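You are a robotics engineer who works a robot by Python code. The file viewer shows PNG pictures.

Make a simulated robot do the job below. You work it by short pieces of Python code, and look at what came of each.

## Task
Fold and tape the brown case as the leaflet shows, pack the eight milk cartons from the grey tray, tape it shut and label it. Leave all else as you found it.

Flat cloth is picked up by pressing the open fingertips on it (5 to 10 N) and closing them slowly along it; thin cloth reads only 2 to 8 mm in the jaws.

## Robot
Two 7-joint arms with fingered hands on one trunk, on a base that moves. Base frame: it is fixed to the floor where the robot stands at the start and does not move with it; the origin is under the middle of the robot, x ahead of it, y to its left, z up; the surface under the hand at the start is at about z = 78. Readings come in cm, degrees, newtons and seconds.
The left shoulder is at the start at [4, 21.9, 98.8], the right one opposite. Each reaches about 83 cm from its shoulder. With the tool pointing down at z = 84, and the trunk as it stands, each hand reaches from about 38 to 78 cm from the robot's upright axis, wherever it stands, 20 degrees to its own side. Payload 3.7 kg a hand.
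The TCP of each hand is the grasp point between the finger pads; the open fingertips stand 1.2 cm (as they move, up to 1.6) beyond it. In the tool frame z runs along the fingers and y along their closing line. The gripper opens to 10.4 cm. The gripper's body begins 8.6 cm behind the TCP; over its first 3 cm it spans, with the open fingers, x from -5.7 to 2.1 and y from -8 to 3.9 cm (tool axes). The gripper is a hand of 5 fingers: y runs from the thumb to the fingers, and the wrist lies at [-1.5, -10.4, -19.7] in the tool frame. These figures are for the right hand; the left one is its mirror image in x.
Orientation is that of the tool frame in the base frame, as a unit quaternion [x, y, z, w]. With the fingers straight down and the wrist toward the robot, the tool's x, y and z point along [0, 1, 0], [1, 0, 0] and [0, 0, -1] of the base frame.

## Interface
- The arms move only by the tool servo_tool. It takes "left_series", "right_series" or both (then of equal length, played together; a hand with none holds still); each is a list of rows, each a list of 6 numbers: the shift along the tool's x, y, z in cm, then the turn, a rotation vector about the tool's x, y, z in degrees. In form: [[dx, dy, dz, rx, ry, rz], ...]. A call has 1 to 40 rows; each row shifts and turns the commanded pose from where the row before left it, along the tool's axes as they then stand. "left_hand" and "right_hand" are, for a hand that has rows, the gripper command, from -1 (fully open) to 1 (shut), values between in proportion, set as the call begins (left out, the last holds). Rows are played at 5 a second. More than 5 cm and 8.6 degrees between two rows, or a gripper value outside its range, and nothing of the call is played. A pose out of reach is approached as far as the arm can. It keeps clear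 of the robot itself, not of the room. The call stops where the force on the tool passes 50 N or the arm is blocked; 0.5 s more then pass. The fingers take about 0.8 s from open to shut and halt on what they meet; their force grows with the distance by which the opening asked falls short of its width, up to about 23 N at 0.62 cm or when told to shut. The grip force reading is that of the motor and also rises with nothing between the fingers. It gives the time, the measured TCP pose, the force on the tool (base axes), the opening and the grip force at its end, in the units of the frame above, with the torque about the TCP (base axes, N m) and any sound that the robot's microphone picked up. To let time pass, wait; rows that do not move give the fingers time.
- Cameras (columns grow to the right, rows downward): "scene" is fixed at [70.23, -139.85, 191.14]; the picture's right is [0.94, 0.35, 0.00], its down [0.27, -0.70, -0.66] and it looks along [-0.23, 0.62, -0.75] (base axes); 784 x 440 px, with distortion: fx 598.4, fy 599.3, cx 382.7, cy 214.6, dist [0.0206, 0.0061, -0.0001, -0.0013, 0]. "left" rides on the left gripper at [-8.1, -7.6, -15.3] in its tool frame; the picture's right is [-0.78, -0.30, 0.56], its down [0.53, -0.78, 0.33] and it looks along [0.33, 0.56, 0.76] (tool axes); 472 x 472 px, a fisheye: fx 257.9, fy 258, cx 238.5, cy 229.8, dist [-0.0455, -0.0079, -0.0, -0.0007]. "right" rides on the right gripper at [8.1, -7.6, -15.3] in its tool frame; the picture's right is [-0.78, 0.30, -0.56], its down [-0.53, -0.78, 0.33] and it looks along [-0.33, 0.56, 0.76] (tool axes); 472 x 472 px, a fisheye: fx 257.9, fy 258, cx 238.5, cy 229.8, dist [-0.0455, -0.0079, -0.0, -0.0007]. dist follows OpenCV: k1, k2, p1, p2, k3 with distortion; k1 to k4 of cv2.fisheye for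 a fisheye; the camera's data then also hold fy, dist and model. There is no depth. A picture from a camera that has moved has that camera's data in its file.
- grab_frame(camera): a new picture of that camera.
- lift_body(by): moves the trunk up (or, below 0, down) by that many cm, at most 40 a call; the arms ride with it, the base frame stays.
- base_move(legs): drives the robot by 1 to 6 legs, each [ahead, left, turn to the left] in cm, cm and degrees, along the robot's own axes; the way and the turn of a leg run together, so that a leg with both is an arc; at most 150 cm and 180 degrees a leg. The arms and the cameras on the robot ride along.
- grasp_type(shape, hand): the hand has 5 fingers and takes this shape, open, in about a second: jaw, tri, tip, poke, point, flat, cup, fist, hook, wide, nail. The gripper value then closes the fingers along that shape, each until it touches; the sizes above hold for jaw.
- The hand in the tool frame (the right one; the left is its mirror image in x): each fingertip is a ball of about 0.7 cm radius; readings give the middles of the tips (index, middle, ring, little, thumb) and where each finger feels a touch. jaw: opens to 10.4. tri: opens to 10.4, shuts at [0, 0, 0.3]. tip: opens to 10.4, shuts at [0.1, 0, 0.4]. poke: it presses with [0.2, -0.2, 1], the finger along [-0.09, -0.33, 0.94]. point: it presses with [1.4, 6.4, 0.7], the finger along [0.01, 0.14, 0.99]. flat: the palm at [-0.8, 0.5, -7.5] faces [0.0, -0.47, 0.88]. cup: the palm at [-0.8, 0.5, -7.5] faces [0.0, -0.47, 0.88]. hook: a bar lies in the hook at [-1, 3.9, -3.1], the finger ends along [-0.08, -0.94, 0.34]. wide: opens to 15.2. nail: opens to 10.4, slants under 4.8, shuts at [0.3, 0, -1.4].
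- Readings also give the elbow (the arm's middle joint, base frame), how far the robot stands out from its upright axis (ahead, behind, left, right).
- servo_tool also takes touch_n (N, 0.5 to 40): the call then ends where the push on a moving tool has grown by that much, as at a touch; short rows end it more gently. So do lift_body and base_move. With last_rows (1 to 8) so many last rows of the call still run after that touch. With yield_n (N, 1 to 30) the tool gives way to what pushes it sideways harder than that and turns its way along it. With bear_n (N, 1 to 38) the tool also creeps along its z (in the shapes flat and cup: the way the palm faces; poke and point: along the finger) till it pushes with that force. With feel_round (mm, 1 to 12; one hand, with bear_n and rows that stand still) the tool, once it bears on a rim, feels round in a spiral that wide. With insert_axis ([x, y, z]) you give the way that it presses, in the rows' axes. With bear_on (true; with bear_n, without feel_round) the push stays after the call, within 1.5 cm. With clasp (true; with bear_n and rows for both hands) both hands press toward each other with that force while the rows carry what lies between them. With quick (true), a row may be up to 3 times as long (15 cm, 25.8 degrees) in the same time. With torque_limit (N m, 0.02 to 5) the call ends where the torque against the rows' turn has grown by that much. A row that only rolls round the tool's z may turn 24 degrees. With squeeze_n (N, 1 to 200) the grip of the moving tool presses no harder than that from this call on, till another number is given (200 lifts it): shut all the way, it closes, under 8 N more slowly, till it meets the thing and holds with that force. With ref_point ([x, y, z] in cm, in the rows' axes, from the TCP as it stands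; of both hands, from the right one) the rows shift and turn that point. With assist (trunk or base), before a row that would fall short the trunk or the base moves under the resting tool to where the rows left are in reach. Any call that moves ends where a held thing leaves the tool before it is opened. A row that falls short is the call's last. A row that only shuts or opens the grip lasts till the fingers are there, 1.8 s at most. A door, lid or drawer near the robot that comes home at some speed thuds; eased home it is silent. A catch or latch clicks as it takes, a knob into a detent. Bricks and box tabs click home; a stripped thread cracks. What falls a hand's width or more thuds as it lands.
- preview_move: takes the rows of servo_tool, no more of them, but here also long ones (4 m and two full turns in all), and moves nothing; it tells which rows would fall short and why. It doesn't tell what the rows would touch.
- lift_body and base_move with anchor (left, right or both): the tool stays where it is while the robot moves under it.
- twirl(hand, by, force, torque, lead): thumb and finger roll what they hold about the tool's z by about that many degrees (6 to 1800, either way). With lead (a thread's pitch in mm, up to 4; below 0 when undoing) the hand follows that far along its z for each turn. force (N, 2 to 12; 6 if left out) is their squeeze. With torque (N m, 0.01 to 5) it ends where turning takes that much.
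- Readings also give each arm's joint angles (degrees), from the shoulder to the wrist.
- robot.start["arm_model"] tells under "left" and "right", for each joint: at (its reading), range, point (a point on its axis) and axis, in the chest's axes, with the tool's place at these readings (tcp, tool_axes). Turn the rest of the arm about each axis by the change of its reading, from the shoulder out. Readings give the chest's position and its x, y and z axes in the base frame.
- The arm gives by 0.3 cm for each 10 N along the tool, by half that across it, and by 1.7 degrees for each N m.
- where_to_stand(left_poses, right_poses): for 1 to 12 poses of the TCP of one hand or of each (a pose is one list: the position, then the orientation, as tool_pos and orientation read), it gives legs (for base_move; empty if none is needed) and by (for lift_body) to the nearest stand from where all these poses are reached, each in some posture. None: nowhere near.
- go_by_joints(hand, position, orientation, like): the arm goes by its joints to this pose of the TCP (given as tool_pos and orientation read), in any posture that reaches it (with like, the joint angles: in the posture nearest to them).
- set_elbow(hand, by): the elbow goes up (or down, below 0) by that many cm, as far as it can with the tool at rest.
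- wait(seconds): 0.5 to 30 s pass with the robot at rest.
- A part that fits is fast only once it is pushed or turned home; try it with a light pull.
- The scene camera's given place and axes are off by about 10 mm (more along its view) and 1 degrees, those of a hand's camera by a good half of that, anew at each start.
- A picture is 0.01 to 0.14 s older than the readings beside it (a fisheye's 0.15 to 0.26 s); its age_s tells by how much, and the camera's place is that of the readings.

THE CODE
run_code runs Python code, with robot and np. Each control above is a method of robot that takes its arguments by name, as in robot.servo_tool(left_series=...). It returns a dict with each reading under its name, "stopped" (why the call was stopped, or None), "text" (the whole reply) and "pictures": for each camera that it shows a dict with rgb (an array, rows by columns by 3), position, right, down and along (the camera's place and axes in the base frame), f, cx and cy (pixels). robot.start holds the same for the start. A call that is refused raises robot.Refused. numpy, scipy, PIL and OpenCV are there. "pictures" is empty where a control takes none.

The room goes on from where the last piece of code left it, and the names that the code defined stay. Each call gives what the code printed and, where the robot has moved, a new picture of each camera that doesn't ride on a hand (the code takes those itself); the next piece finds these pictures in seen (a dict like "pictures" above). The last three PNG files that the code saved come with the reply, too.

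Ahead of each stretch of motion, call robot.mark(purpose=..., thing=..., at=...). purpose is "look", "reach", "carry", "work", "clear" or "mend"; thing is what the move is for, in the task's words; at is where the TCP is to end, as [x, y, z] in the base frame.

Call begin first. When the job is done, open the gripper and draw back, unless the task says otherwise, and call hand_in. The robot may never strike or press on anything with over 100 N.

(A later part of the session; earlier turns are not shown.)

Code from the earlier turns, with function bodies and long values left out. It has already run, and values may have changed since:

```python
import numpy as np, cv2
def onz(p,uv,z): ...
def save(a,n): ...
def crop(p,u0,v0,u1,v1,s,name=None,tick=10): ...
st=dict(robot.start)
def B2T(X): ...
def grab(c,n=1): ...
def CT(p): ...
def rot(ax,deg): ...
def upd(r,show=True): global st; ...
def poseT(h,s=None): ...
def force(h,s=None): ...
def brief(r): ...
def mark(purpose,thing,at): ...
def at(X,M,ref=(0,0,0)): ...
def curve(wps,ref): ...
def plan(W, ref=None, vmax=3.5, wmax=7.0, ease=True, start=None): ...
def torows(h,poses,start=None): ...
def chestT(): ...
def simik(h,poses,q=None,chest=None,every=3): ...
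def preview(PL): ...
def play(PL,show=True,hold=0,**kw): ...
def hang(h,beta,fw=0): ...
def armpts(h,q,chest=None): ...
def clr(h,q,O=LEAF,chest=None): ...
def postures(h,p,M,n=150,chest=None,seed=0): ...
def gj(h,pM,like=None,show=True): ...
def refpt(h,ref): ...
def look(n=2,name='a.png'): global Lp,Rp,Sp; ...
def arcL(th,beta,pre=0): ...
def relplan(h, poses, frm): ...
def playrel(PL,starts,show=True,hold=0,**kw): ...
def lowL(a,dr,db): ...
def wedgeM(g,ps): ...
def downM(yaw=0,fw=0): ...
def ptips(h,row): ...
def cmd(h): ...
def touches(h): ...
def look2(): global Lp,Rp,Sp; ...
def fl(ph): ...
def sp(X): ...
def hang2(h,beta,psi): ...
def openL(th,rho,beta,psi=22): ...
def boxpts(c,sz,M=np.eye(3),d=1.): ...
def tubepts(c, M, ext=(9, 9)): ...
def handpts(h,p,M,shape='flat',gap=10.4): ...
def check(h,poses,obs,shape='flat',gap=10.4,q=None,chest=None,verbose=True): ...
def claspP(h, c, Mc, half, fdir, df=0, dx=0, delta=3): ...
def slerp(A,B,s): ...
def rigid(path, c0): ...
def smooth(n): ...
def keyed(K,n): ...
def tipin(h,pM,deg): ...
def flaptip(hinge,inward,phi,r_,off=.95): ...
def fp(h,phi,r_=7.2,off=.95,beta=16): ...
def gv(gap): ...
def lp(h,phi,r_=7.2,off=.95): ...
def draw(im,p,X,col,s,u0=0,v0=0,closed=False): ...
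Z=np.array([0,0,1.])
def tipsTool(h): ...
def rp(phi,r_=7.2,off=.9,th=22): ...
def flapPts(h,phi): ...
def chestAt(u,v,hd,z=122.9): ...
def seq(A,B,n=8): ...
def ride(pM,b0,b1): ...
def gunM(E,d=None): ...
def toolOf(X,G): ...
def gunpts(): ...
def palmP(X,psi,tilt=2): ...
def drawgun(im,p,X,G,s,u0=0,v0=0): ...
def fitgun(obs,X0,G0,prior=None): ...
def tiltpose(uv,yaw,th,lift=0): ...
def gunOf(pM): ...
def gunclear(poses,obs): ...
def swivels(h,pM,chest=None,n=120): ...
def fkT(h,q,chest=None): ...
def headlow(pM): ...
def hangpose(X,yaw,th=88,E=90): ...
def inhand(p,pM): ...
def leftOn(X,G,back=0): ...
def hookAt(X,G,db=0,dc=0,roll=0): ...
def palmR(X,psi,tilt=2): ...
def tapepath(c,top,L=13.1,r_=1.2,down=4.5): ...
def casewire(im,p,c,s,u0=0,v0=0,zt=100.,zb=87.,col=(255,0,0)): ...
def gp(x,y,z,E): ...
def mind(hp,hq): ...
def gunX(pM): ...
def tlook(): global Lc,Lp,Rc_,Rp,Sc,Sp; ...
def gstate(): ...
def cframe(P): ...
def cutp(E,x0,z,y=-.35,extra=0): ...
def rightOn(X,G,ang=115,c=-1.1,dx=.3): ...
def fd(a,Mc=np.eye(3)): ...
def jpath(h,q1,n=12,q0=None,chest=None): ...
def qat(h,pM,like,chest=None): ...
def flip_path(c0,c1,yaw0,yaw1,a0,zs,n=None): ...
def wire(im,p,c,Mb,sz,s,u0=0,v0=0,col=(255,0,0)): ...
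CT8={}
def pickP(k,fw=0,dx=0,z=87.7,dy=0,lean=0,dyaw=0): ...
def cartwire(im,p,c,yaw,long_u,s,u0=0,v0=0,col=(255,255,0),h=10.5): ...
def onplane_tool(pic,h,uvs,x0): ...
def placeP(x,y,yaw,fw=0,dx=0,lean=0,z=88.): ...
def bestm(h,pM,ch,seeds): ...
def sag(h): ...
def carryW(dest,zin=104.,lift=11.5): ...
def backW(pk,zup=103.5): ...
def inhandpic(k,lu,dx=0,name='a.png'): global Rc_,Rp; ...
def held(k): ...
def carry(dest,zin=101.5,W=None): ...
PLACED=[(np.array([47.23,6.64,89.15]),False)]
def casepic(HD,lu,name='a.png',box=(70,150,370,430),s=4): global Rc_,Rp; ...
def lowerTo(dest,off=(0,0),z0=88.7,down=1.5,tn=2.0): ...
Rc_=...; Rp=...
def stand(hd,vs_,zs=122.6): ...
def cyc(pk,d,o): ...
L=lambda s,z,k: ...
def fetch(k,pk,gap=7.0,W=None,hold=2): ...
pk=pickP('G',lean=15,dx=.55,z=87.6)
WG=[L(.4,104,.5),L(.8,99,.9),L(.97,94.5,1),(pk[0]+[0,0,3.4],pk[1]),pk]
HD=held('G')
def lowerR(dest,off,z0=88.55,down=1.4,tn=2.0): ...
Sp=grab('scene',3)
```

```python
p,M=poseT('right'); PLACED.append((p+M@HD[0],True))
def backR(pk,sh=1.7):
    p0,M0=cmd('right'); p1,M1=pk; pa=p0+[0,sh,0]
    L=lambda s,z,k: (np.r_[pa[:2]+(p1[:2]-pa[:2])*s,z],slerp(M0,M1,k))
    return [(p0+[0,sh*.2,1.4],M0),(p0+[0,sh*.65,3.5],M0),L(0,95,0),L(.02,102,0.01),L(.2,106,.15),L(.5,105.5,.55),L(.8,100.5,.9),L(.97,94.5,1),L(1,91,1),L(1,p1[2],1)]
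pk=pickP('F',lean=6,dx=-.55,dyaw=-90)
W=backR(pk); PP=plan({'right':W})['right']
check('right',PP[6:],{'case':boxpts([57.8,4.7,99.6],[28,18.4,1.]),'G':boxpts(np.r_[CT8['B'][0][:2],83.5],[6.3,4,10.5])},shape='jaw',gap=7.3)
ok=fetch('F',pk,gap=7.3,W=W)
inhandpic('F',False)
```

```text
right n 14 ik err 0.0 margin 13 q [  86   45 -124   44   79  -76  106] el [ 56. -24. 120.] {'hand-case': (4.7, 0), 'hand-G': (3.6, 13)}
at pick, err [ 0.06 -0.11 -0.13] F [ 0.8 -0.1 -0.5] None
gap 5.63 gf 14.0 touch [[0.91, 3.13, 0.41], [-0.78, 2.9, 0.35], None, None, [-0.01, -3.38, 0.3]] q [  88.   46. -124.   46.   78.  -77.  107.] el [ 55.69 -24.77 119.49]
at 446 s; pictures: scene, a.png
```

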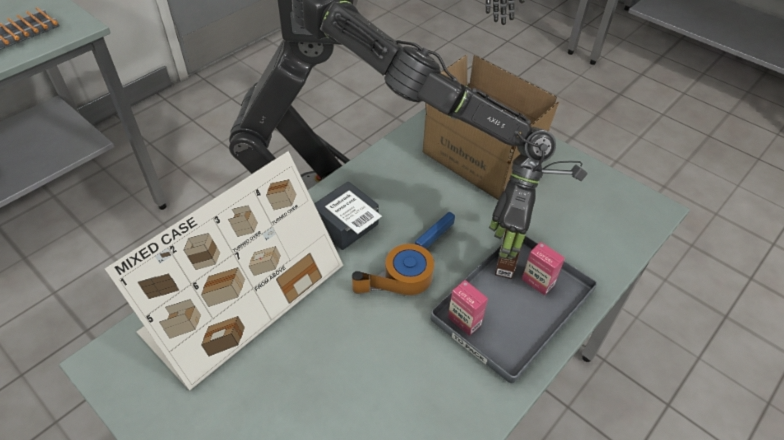

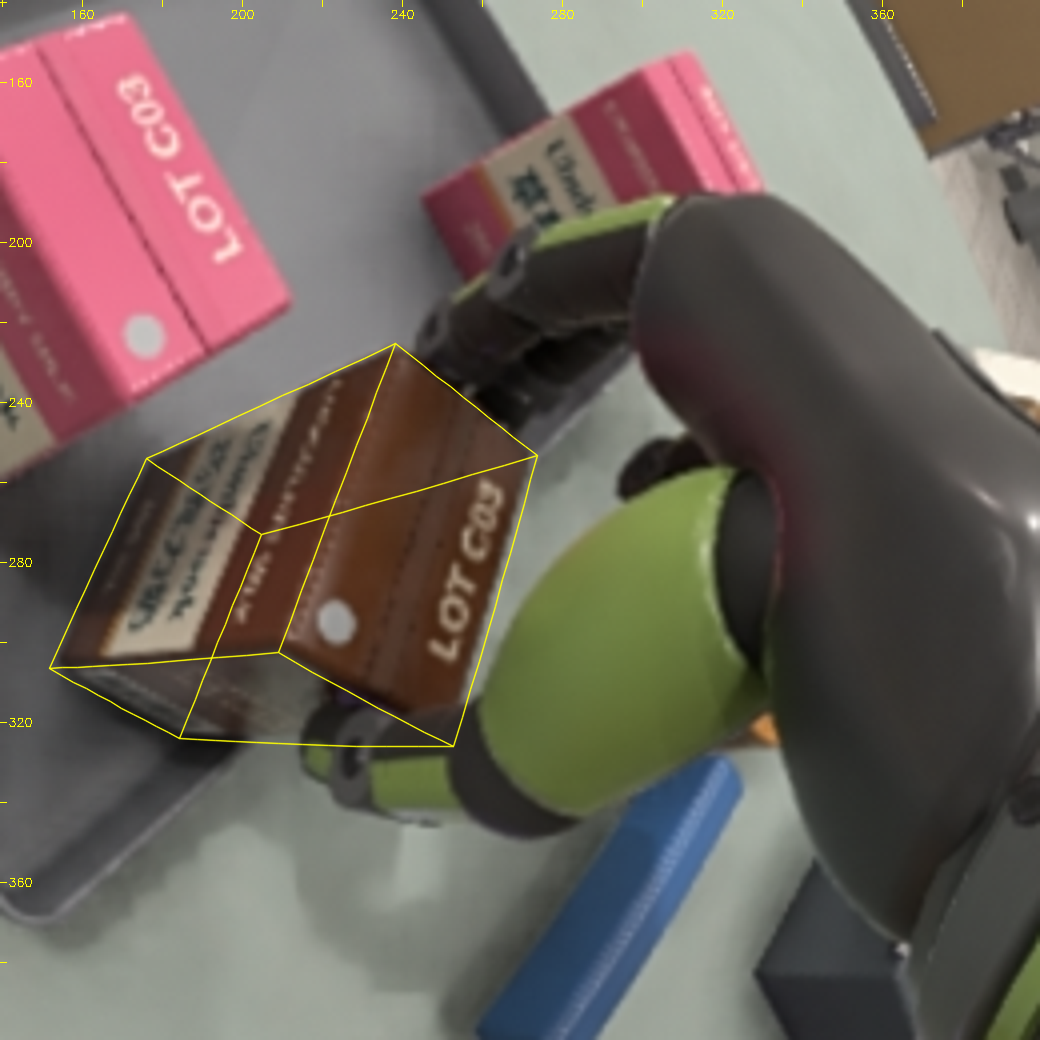

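```python
HD=held('F'); HD=(HD[0]+[-.1,-.1,0],HD[1]@rot(Z,-90)); print(HD[0])
carry(placeP(-4.45,-2.15,0,lean=6),zin=99.6)
casepic(HD,True,box=(60,150,330,400),s=5)
save(crop(Rp,60,150,330,400,5),'b.png')
```

```text
[ 0.3  -0.21 -1.26]
None [53.48  2.64 99.37] F [ 0.1 -0.5 -2.4] [[0.97, 3.11, 0.36], [-0.78, 3.02, 0.44], None, None, [-0.03, -3.33, 0.27]] [ 111.   38. -120.  126.   65.  -92.  124.] [ 54.5  -20.9  130.76]
carton top at [ 53.28   3.08 100.59]
at 450 s; pictures: scene, a.png, b.png
```

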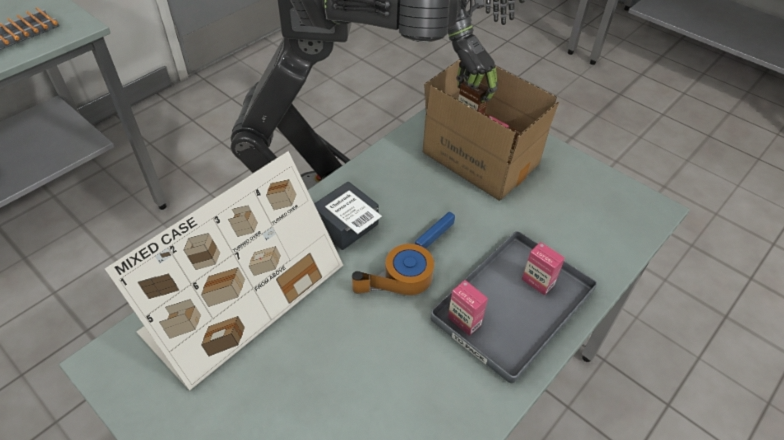

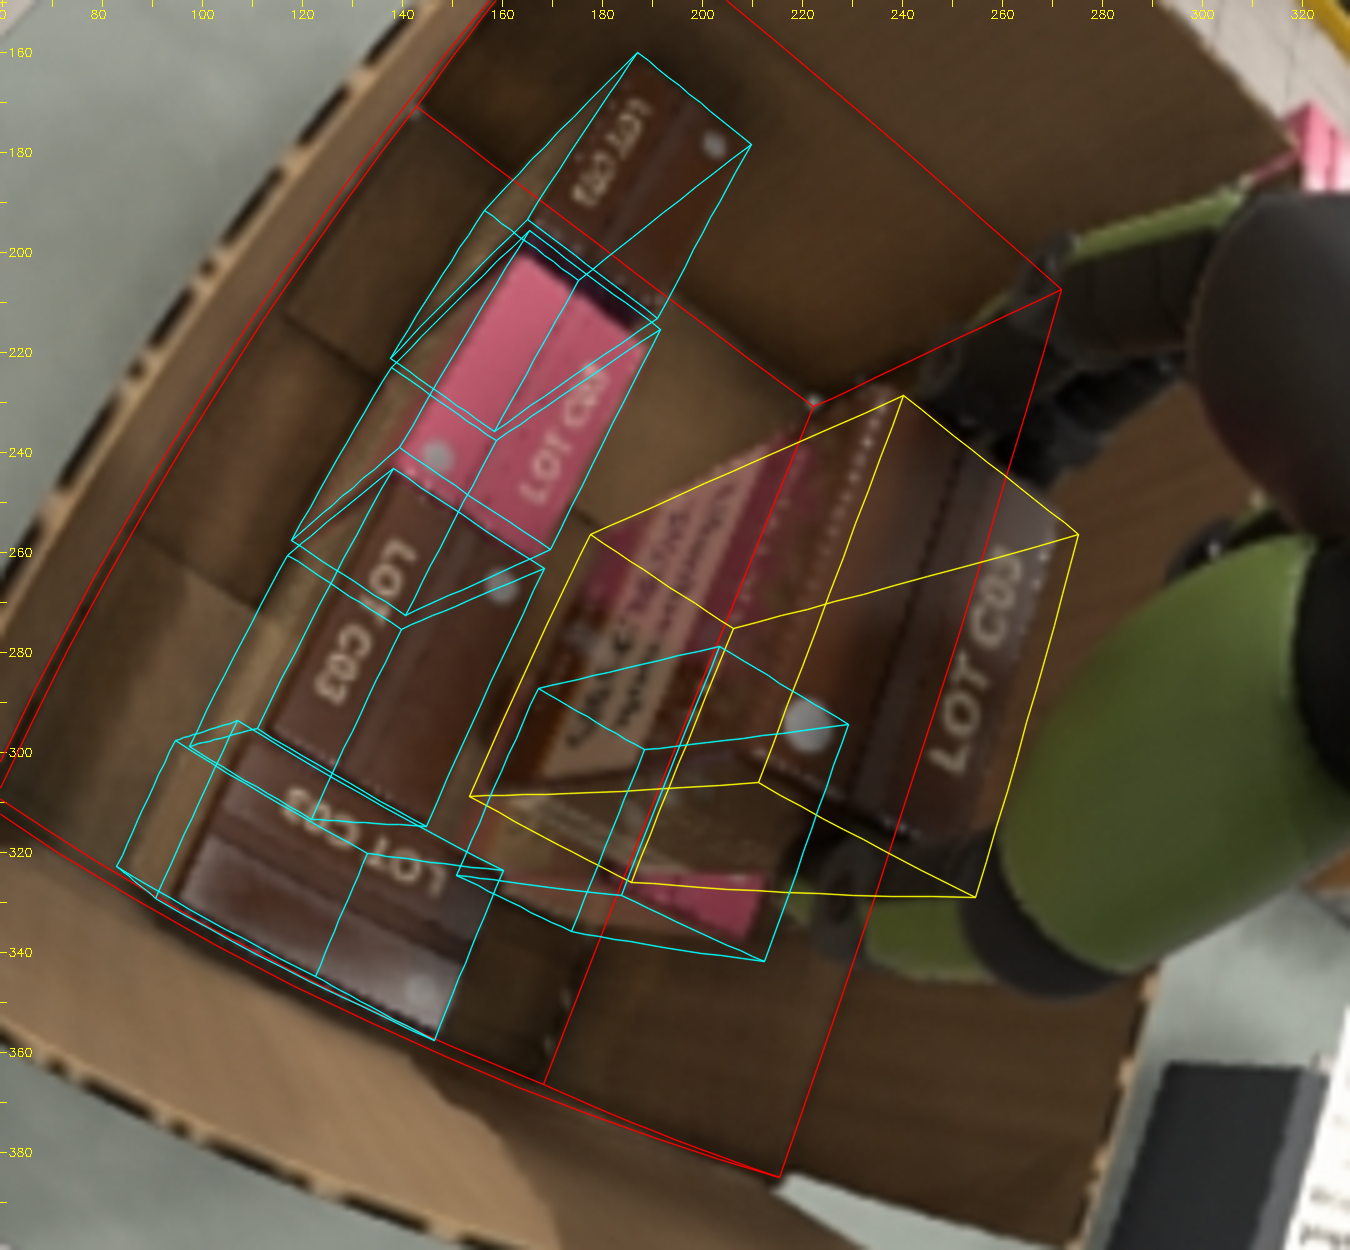

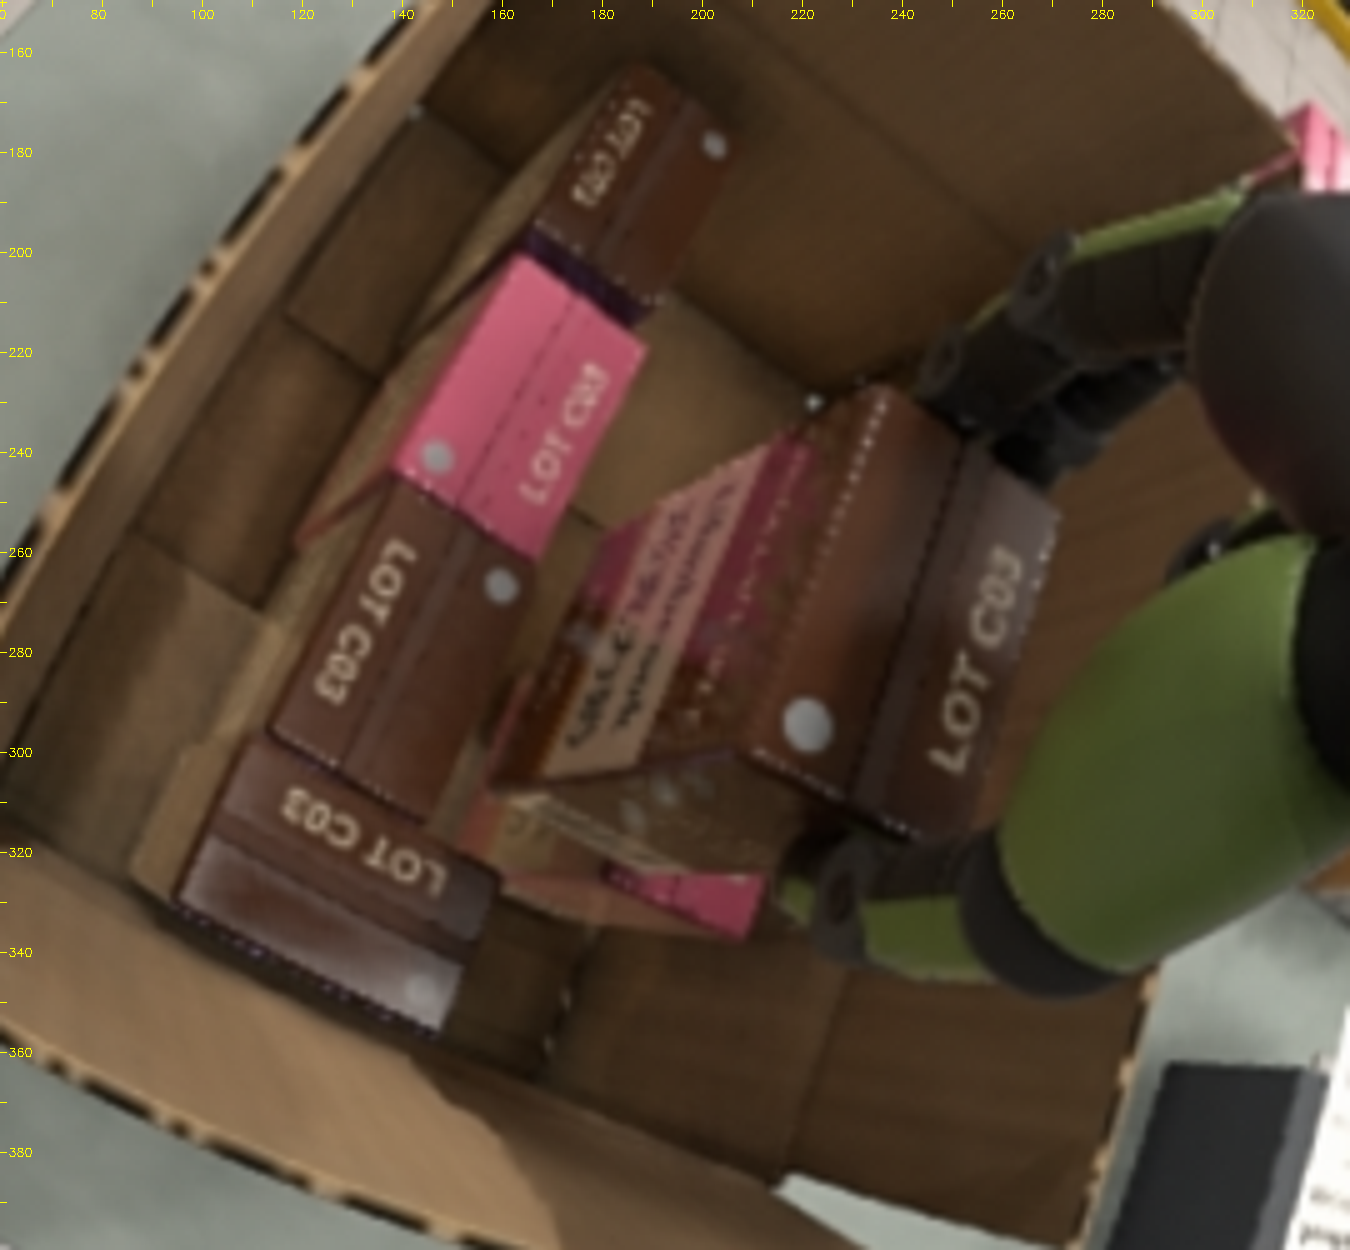

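```python
print('A,E',onz(Rc_,[(145,314),(166,263),(167,261),(189,219)],89.15))
print('G',onz(Rc_,[(181,325.5),(209,337)],89.15),onz(Rc_,[(151,321)],78.65))
print('C',onz(Rc_,[(160,324.5),(147.5,356)],89.15))
print('F bottom',onz(Rc_,[(158,307),(180,258),(189,324)],90.1))
print('F top',onz(Rc_,[(210,300),(236,227),(272,253)],100.6))
im=np.clip((Rp['rgb'].astype(float)/255)**.6*255*1.2,0,255).astype(np.uint8); save(crop(im,135,235,235,345,11),'a.png')
```

```text
A,E [[49.38  5.38 89.15]
 [55.44  5.63 89.15]
 [55.7   5.62 89.15]
 [61.73  5.51 89.15]]
G [[50.09  1.19 89.15]
 [50.28 -2.6  89.15]] [[50.39  0.97 78.65]]
C [[49.14  3.45 89.15]
 [45.43  3.43 89.15]]
F bottom [[50.54  4.73 90.1 ]
 [56.44  4.73 90.1 ]
 [50.47  0.84 90.1 ]]
F top [[ 50.46   5.33 100.6 ]
 [ 56.32   5.44 100.6 ]
 [ 56.48   1.49 100.6 ]]
at 450 s; pictures: a.png
```

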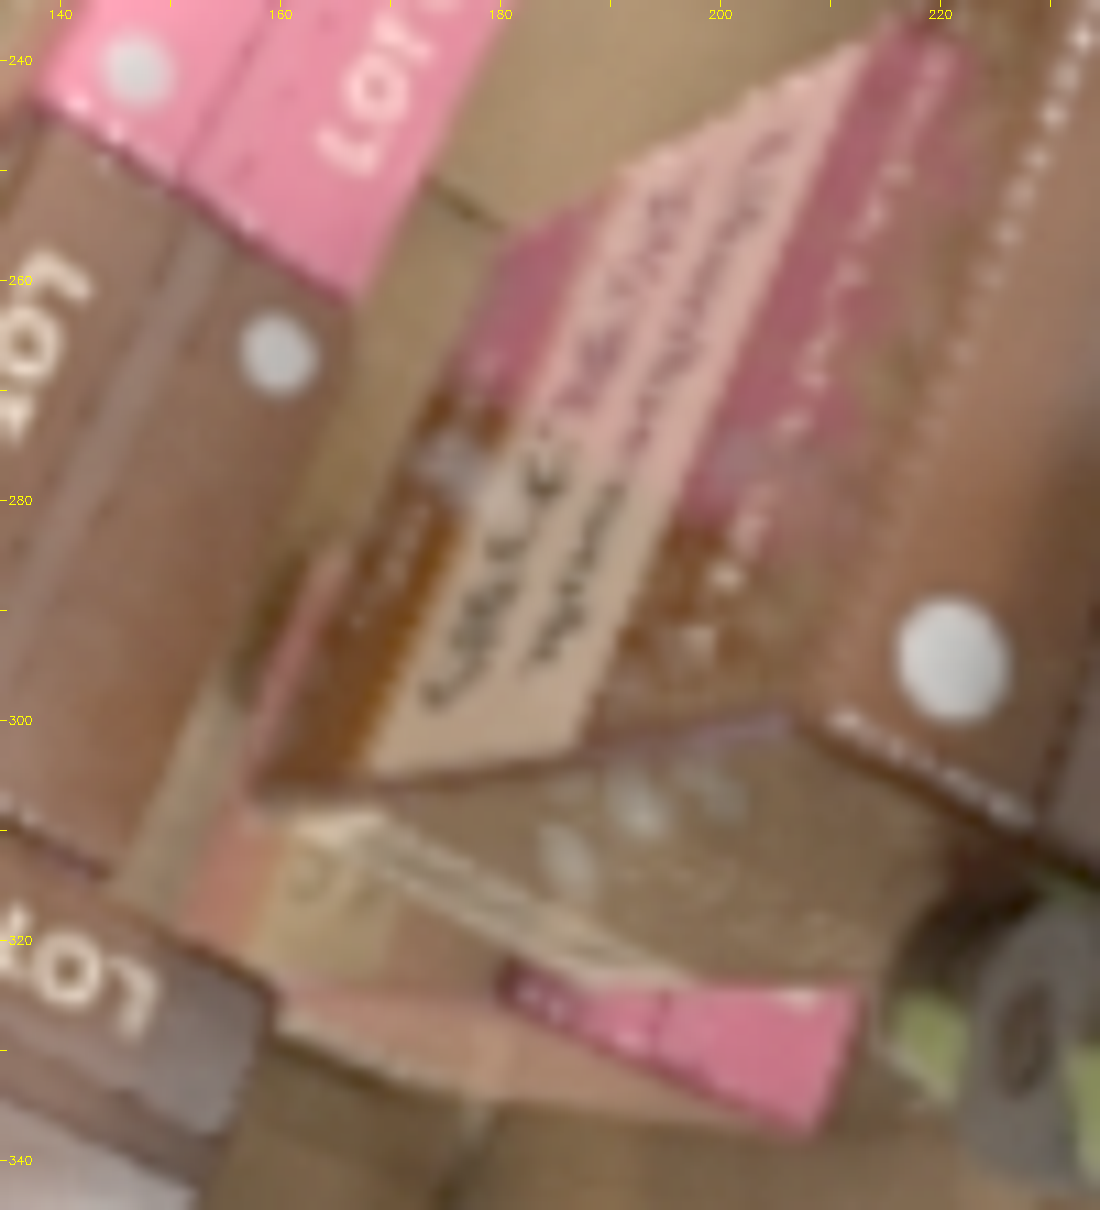

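```python
p,M=poseT('right'); REF=M.T@(np.array([53.45,4.73,90.0])-p); M0=cmd('right')[1]
def ins(v,z,t,u=53.4): return at([u,v,z],rot([-1,0,0],t-3.5)@M0,REF)
W=[ins(4.75,89.5,8),ins(4.85,88.8,9),ins(5.6,88.72,9),ins(5.6,87.8,6),ins(5.55,85.5,2),ins(5.5,82.5,0),ins(5.5,79.4,0)]
PL=plan({'right':W},ref={'right':REF},vmax=1.2,wmax=3.)
print(len(PL['right']))
r=play(PL,touch_n=5)
p,M=poseT('right'); print(p+M@REF)
Rp=grab('right',4); Rc_=CT(Rp); save(crop(np.clip((Rp['rgb']/255.)**.7*280,0,255).astype(np.uint8),60,100,380,420,4),'a.png')
```

```text
13
t 452.1 stopped: stopped in row 4 (right hand): the force on the tool changed by as much as was asked; the commanded pose now lies on the row's line, as far along as the tool got
  left p [ 41.03  32.8  107.72] y [-0.    0.26 -0.97] z [ 0.62 -0.75 -0.2 ] F [ 0.1  0.8 -0.2] T [-0.03  0.01 -0.01] gap 9.6 gf 0.1 q [ 68  52 -60  99 104 -70 127] el [ -1.  44. 115.]
  right p [53.4   3.73 98.6 ] y [ 1.  0. -0.] z [-0.   -0.2  -0.98] F [-0.67 -1.25 -0.6 ] T [-0.04  0.01  0.01] gap 5.57 gf 14.1 q [ 109   33 -120  121   68  -94  122] el [ 55. -18. 130.]
  | right_touch: [[0.87, 3.07, 0.39], [-0.85, 2.94, 0.4], -, -, [0.0, -3.27, 0.32]]
  | right joints allow a turn about the tool's z of: [70.0, -270.0]
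  | stops so far: 1
  | stopped in row 4 (right hand): the force on the tool changed by as much as was asked; the commanded pose now lies on the row's line, as far along as the tool got
[53.38  4.95 89.08]
at 452 s; pictures: scene, a.png
```

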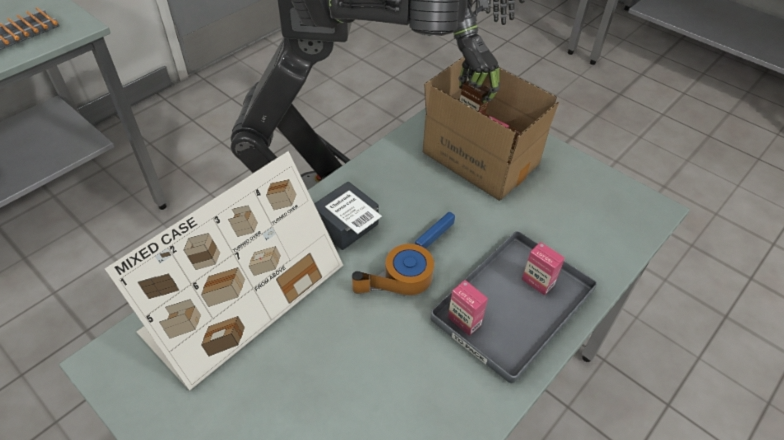

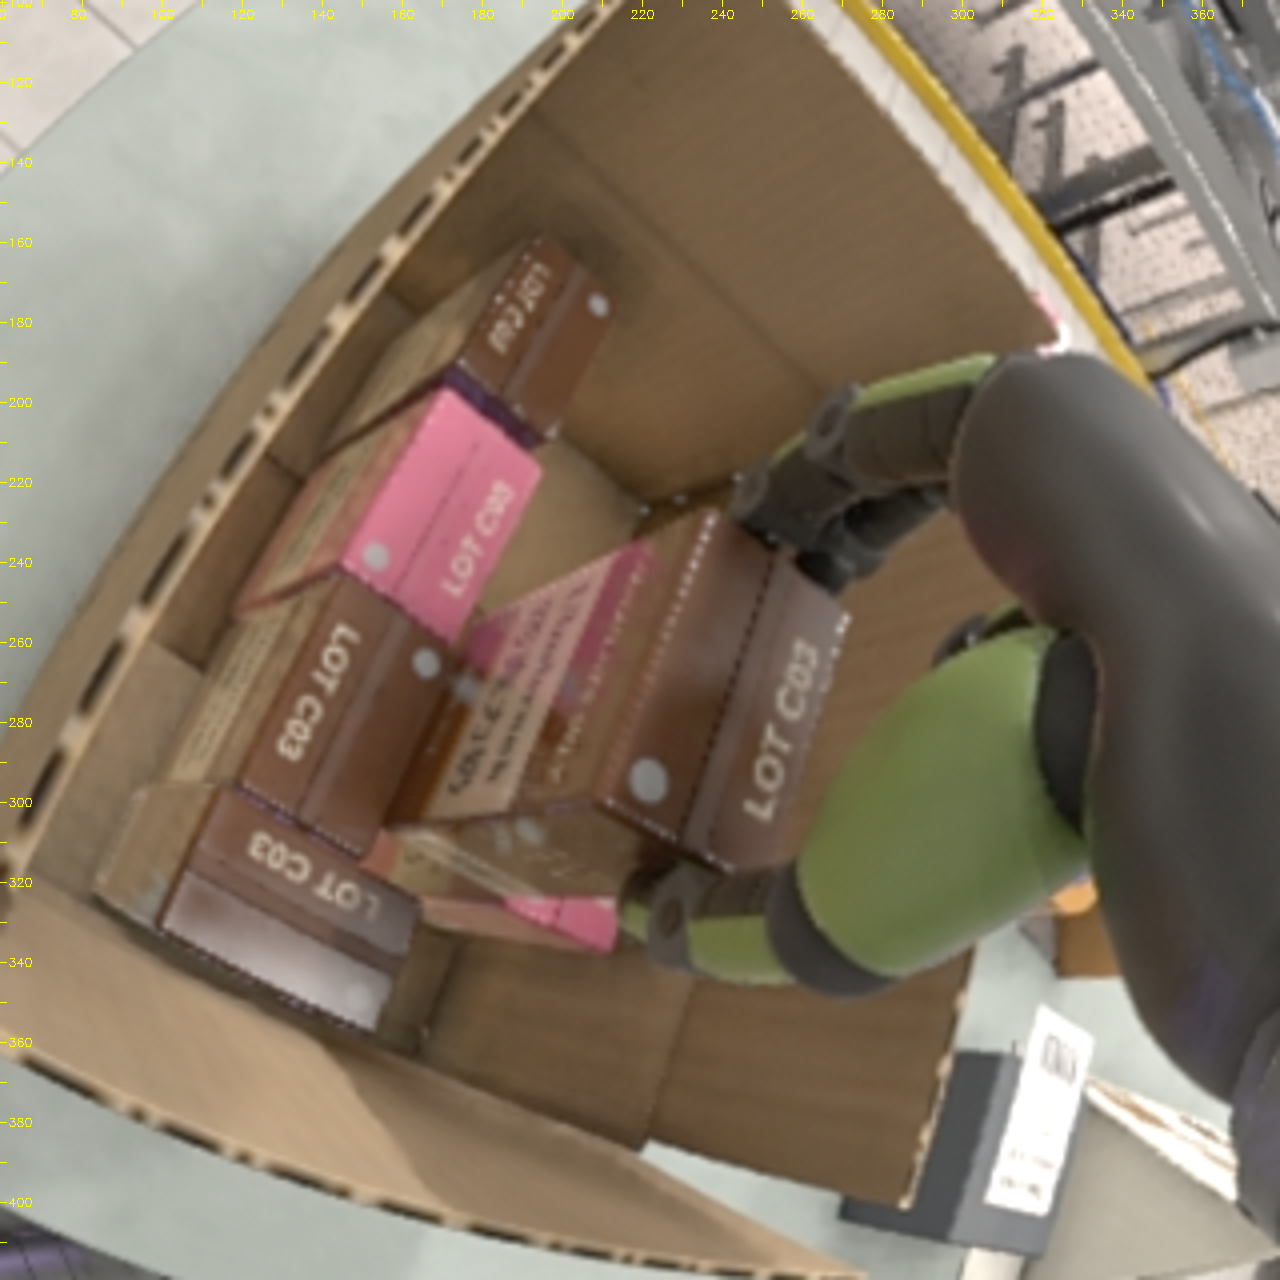

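```python
Rp=grab('right',8); Rc_=CT(Rp)
im=np.clip((Rp['rgb'].astype(float)/255)**.6*255*1.2,0,255).astype(np.uint8); save(crop(im,135,235,235,345,11),'a.png')
print('A,E',onz(Rc_,[(150,313),(172,262),(195,217)],89.15))
print('G',onz(Rc_,[(187,325),(213,337)],89.15))
for z in(89.1,88.8): print('F bottom',onz(Rc_,[(157,306),(179,257),(189,323)],z))
print(poseT('right'),cmd('right'))
```

```text
A,E [[49.44  5.5  89.15]
 [55.37  5.64 89.15]
 [61.65  5.56 89.15]]
G [[50.22  1.08 89.15]
 [50.33 -2.71 89.15]]
F bottom [[50.45  5.09 89.1 ]
 [56.35  5.14 89.1 ]
 [50.53  0.91 89.1 ]]
F bottom [[50.52  4.96 88.8 ]
 [56.49  5.01 88.8 ]
 [50.6   0.73 88.8 ]]
(array([53.4 ,  3.73, 98.6 ]), array([[-0.  ,  1.  , -0.  ],
       [ 0.98,  0.  , -0.2 ],
       [-0.2 , -0.  , -0.98]])) (array([53.41,  3.78, 98.55]), array([[ 0.  ,  1.  , -0.  ],
       [ 0.98, -0.  , -0.2 ],
       [-0.2 , -0.  , -0.98]]))
at 452 s; pictures: scene, a.png
```

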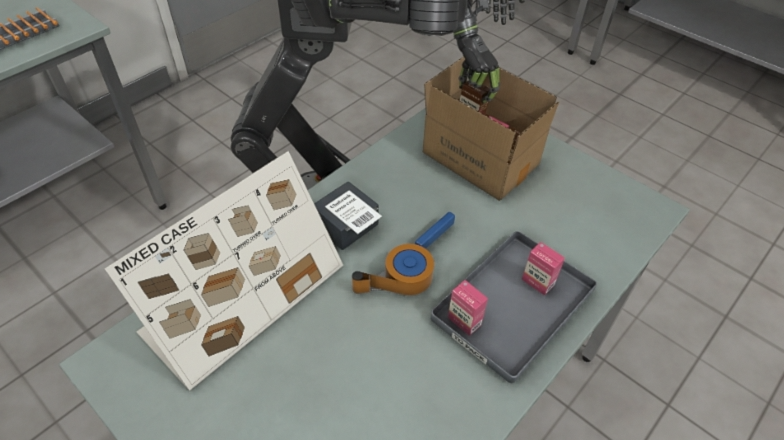

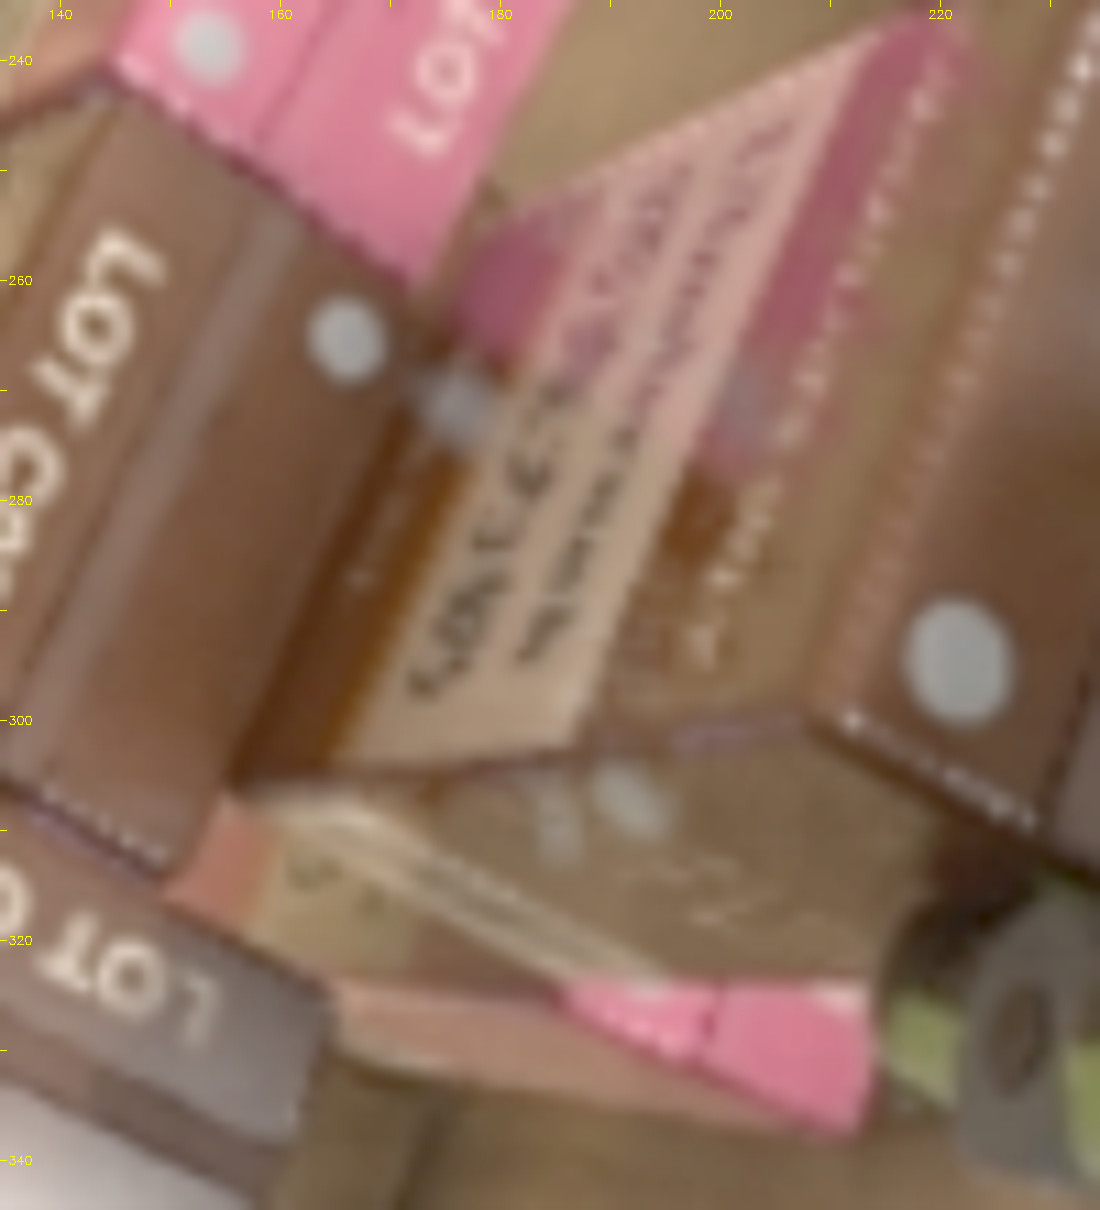

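```python
W=[ins(4.6,89.25,11),ins(4.45,88.95,13.5),ins(4.5,88.62,13.5),ins(5.3,88.6,13.5),ins(5.32,87.8,10),ins(5.27,85.5,4.5),ins(5.2,82.5,1.5),ins(5.2,79.4,1.5)]
PL=plan({'right':W},ref={'right':REF},vmax=1.0,wmax=2.2)
print(len(PL['right']))
mark('carry','milk carton',W[-1][0])
r=play(PL,touch_n=6,squeeze_n=20)
p,M=poseT('right'); print(p+M@REF)
Rp=grab('right',4); Rc_=CT(Rp); save(crop(np.clip((Rp['rgb']/255.)**.7*280,0,255).astype(np.uint8),60,100,380,420,4),'a.png')
```

```text
16
t 457.4 stopped: None
  left p [ 41.11  32.89 107.73] y [ 0.    0.26 -0.97] z [ 0.63 -0.75 -0.2 ] F [-0.82  0.41  0.2 ] T [0.03 0.   0.02] gap 9.6 gf 0.1 q [ 68  52 -60  99 104 -70 127] el [ -1.  44. 115.]
  right p [53.44  2.88 88.68] y [1. 0. 0.] z [ 0.   -0.07 -1.  ] F [ 1.1 -0.3 -2.4] T [-0.02  0.03  0.04] gap 5.29 gf 20.0 q [  96   36 -125  122   49  -88  132] el [ 56. -19. 124.]
  | right_touch: [[0.81, 3.18, 0.39], [-0.87, 2.98, 0.36], -, -, [0.06, -3.36, 0.16]]
  | right joints allow a turn about the tool's z of: [60.0, -80.0]
  | stops so far: 1
[53.45  5.27 79.38]
at 457 s; pictures: scene, a.png
```

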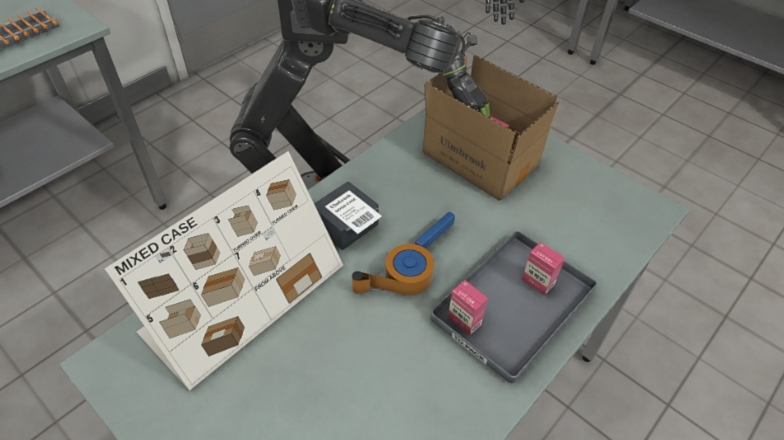

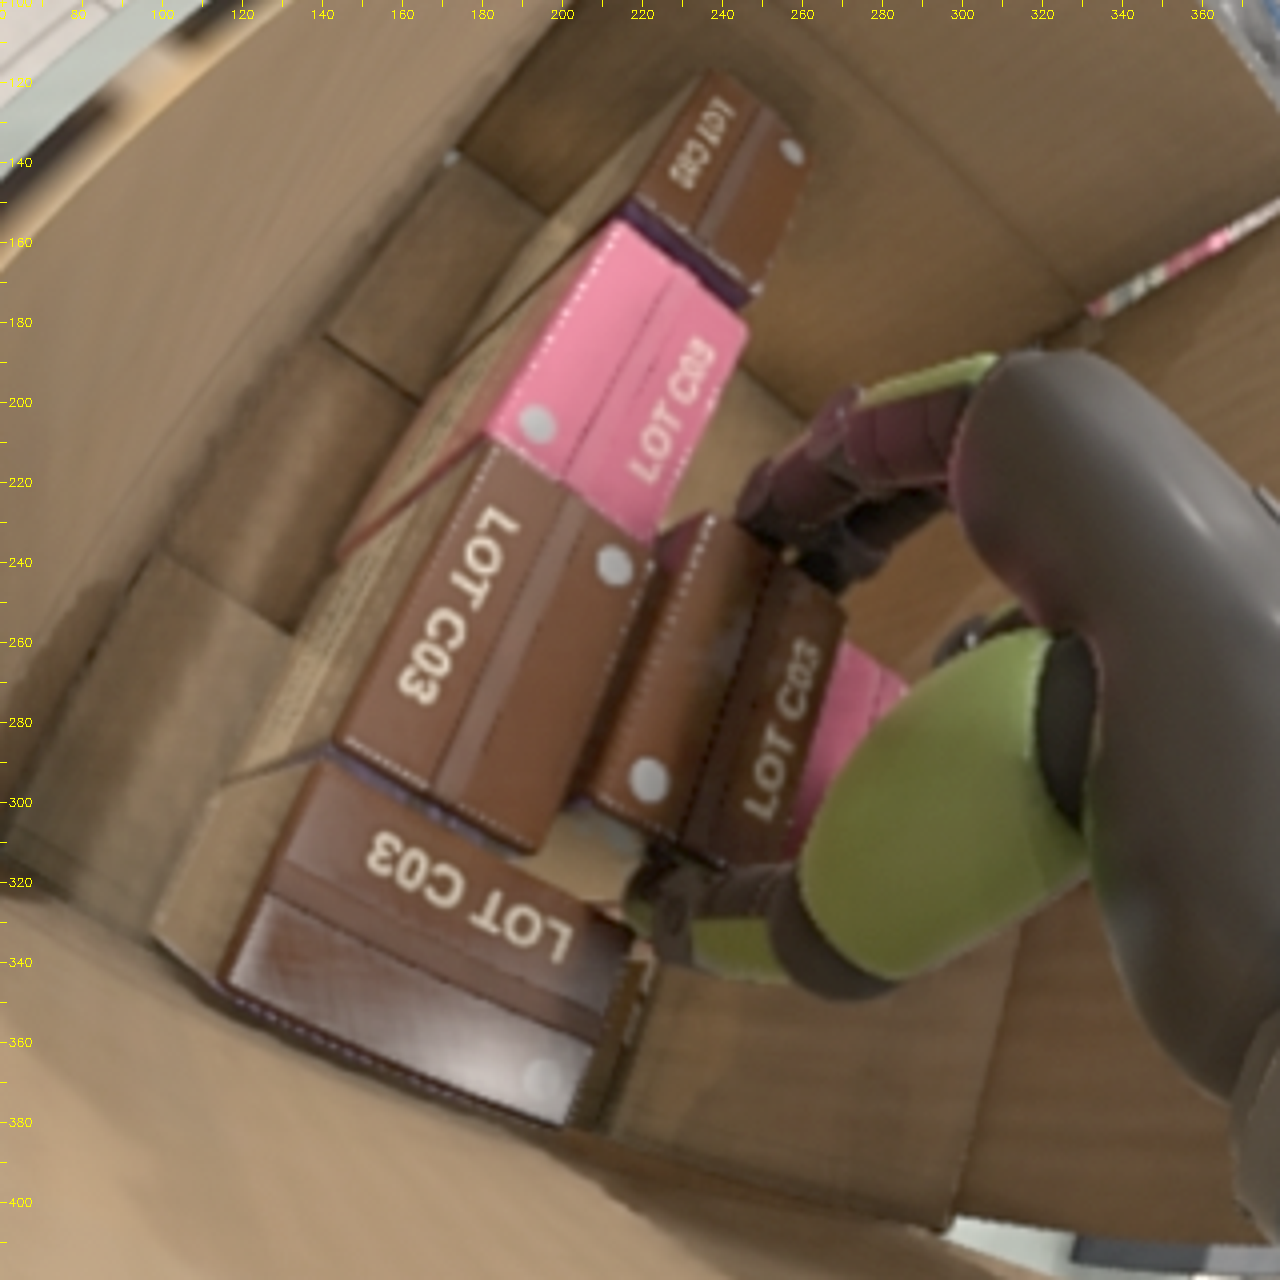

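```python
p0,M0=cmd('right')
r=play({'right':[(p0+np.array([0,-.2,-1.4])*s,M0) for s in np.linspace(0,1,5)[1:]]},touch_n=2,show=False)
p,M=poseT('right'); print(p,force('right'),bool(r['stopped']))
if r['stopped'] and p[2]<88.35:
    PLACED.append((np.array([53.3,3.3,89.15]),True))
    pk=pickP('H',lean=12,dx=.55,z=87.6)
    ok=fetch('H',pk,gap=7.1,W=backR(pk,sh=0.))
    inhandpic('H',True)
```

```text
[53.41  2.7  87.92] [ 1.57 -0.64 -2.5 ] True
at pick, err [-0.04 -0.02 -0.07] F [ 0.62 -0.18 -0.6 ] None
gap 5.7 gf 14.0 touch [[0.8, 3.2, 0.41], [-0.91, 3.27, 0.4], None, None, [0.03, -3.12, 0.28]] q [  89.   76. -122.   59.   70.  -34.   42.] el [ 49.73 -40.32 120.79]
at 466 s; pictures: scene, a.png
```

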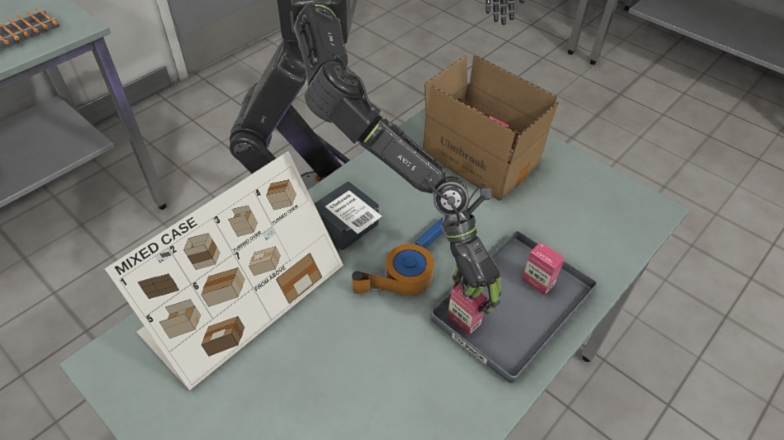

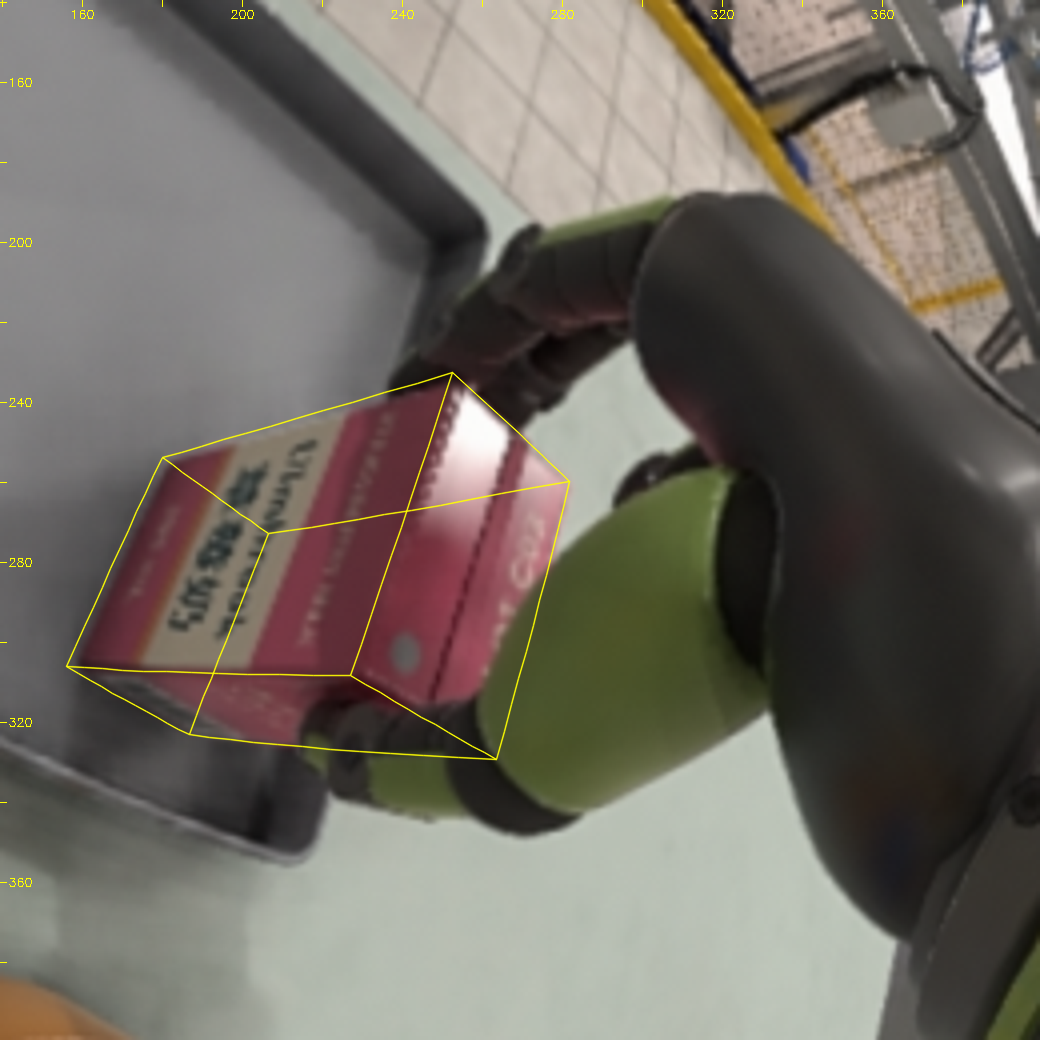

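```python
HD=held('H'); HD=(HD[0]+[-.15,0,0],HD[1]); print(HD[0])
def carry(dest,zin=101.5,W=None,**kw):
    PL=plan({'right':W or carryW(dest,zin)},vmax=4.2,wmax=6.5)
    r=robot.preview_move(right_series=torows('right',PL['right']))
    if not r['text'].startswith('every'): print(r['text']); return False
    mark('carry','milk carton',dest[0]); r=play(PL,show=False,**kw)
    print(r['stopped'],poseT('right')[0],'F',force('right'),r.get('right_touch'),np.round(st['right_joint angles']),B2T(st['right_elbow'])); return not r['stopped']
carry(placeP(5.6,-3.7,0,lean=16),zin=101,squeeze_n=20)
casepic(HD,True,box=(20,120,400,472),s=3)
```

```text
[-1.    0.29 -1.14]
None [ 63.39   1.04 101.  ] F [ 0.3 -0.2 -3. ] [[0.93, 3.23, 0.4], [-0.78, 3.16, 0.42], None, None, [0.04, -3.17, 0.35]] [ 101.   44. -109.  108.   60.  -98.   96.] [ 55.66 -23.48 127.19]
carton top at [ 63.67   0.39 102.37]
at 471 s; pictures: scene, a.png
```

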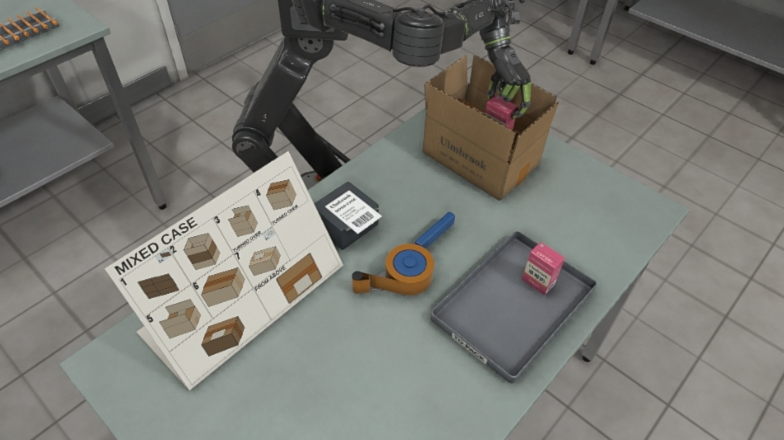

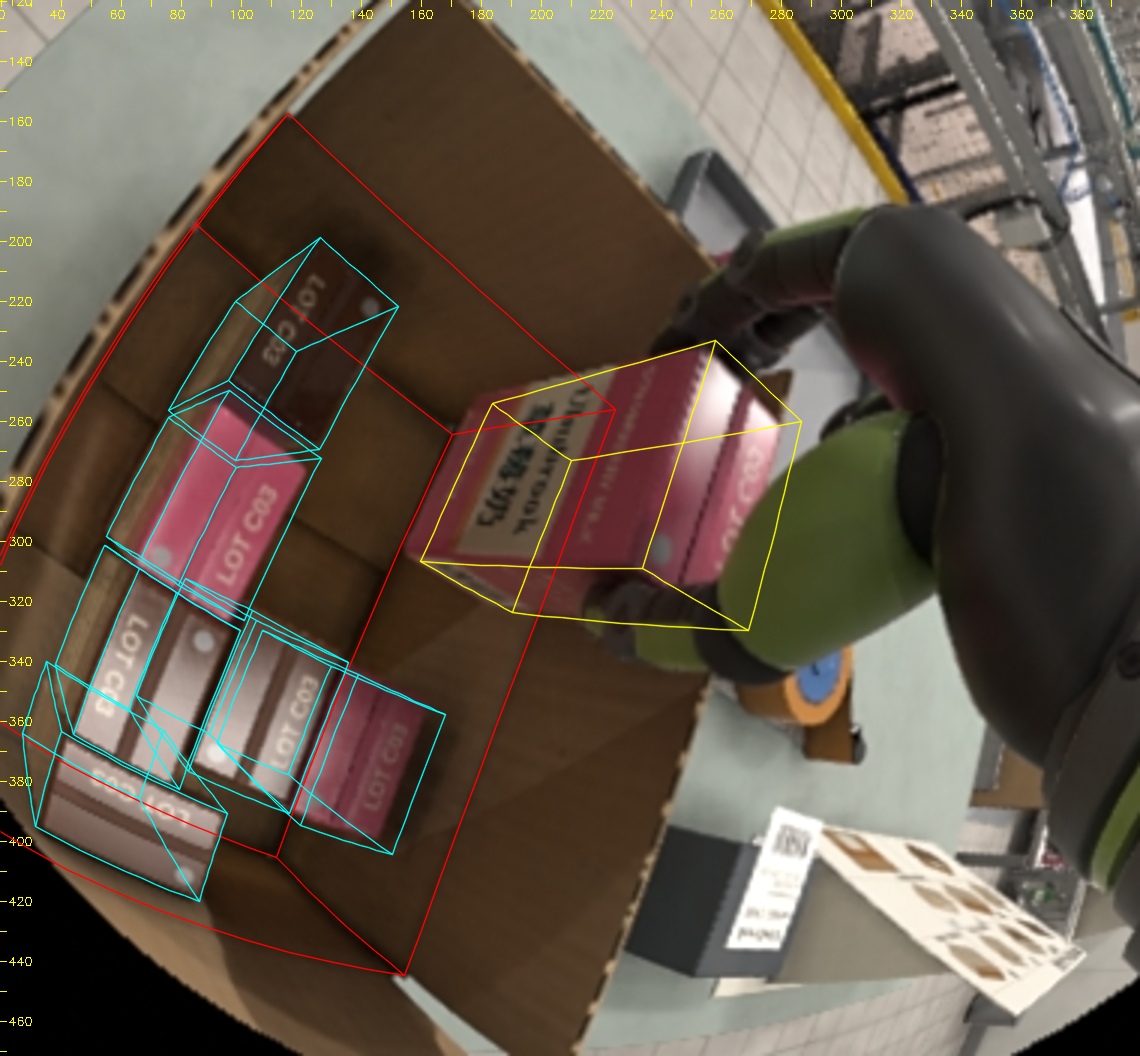

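```python
ok=lowerR(placeP(5.7,-5.4,0,lean=16),(0,1.7),z0=88.65,down=1.5)
if ok:
    p,M=poseT('right'); PLACED.append((np.array([p[0]+.1,-1.35,89.15]),True))
    pk=pickP('B',lean=6,dx=0)
    ok=fetch('B',pk,gap=7.1,W=backR(pk,sh=1.6))
    inhandpic('B',True)
```

```text
F [-0.21  2.84 -2.2 ] None [63.62 -0.56 88.64] [[0.89, 3.19, 0.35], [-0.67, 3.21, 0.34], None, [-5.11, 1.05, -4.41], [-0.05, -3.16, 0.29]]
set [63.55 -0.59 87.89] F [-0.63  2.01 -1.3 ] True carton top [63.83 -1.24 89.26]
at pick, err [0.16 0.21 0.  ] F [-0.46  1.11  0.2 ] None
gap 5.85 gf 14.2 touch [[0.84, 3.04, 0.38], [-0.88, 3.16, 0.39], None, None, [0.06, -3.24, 0.29]] q [  76.   50. -102.   35.   76.  -39.   37.] el [ 55.05 -27.12 117.36]
at 481 s; pictures: scene, a.png
```

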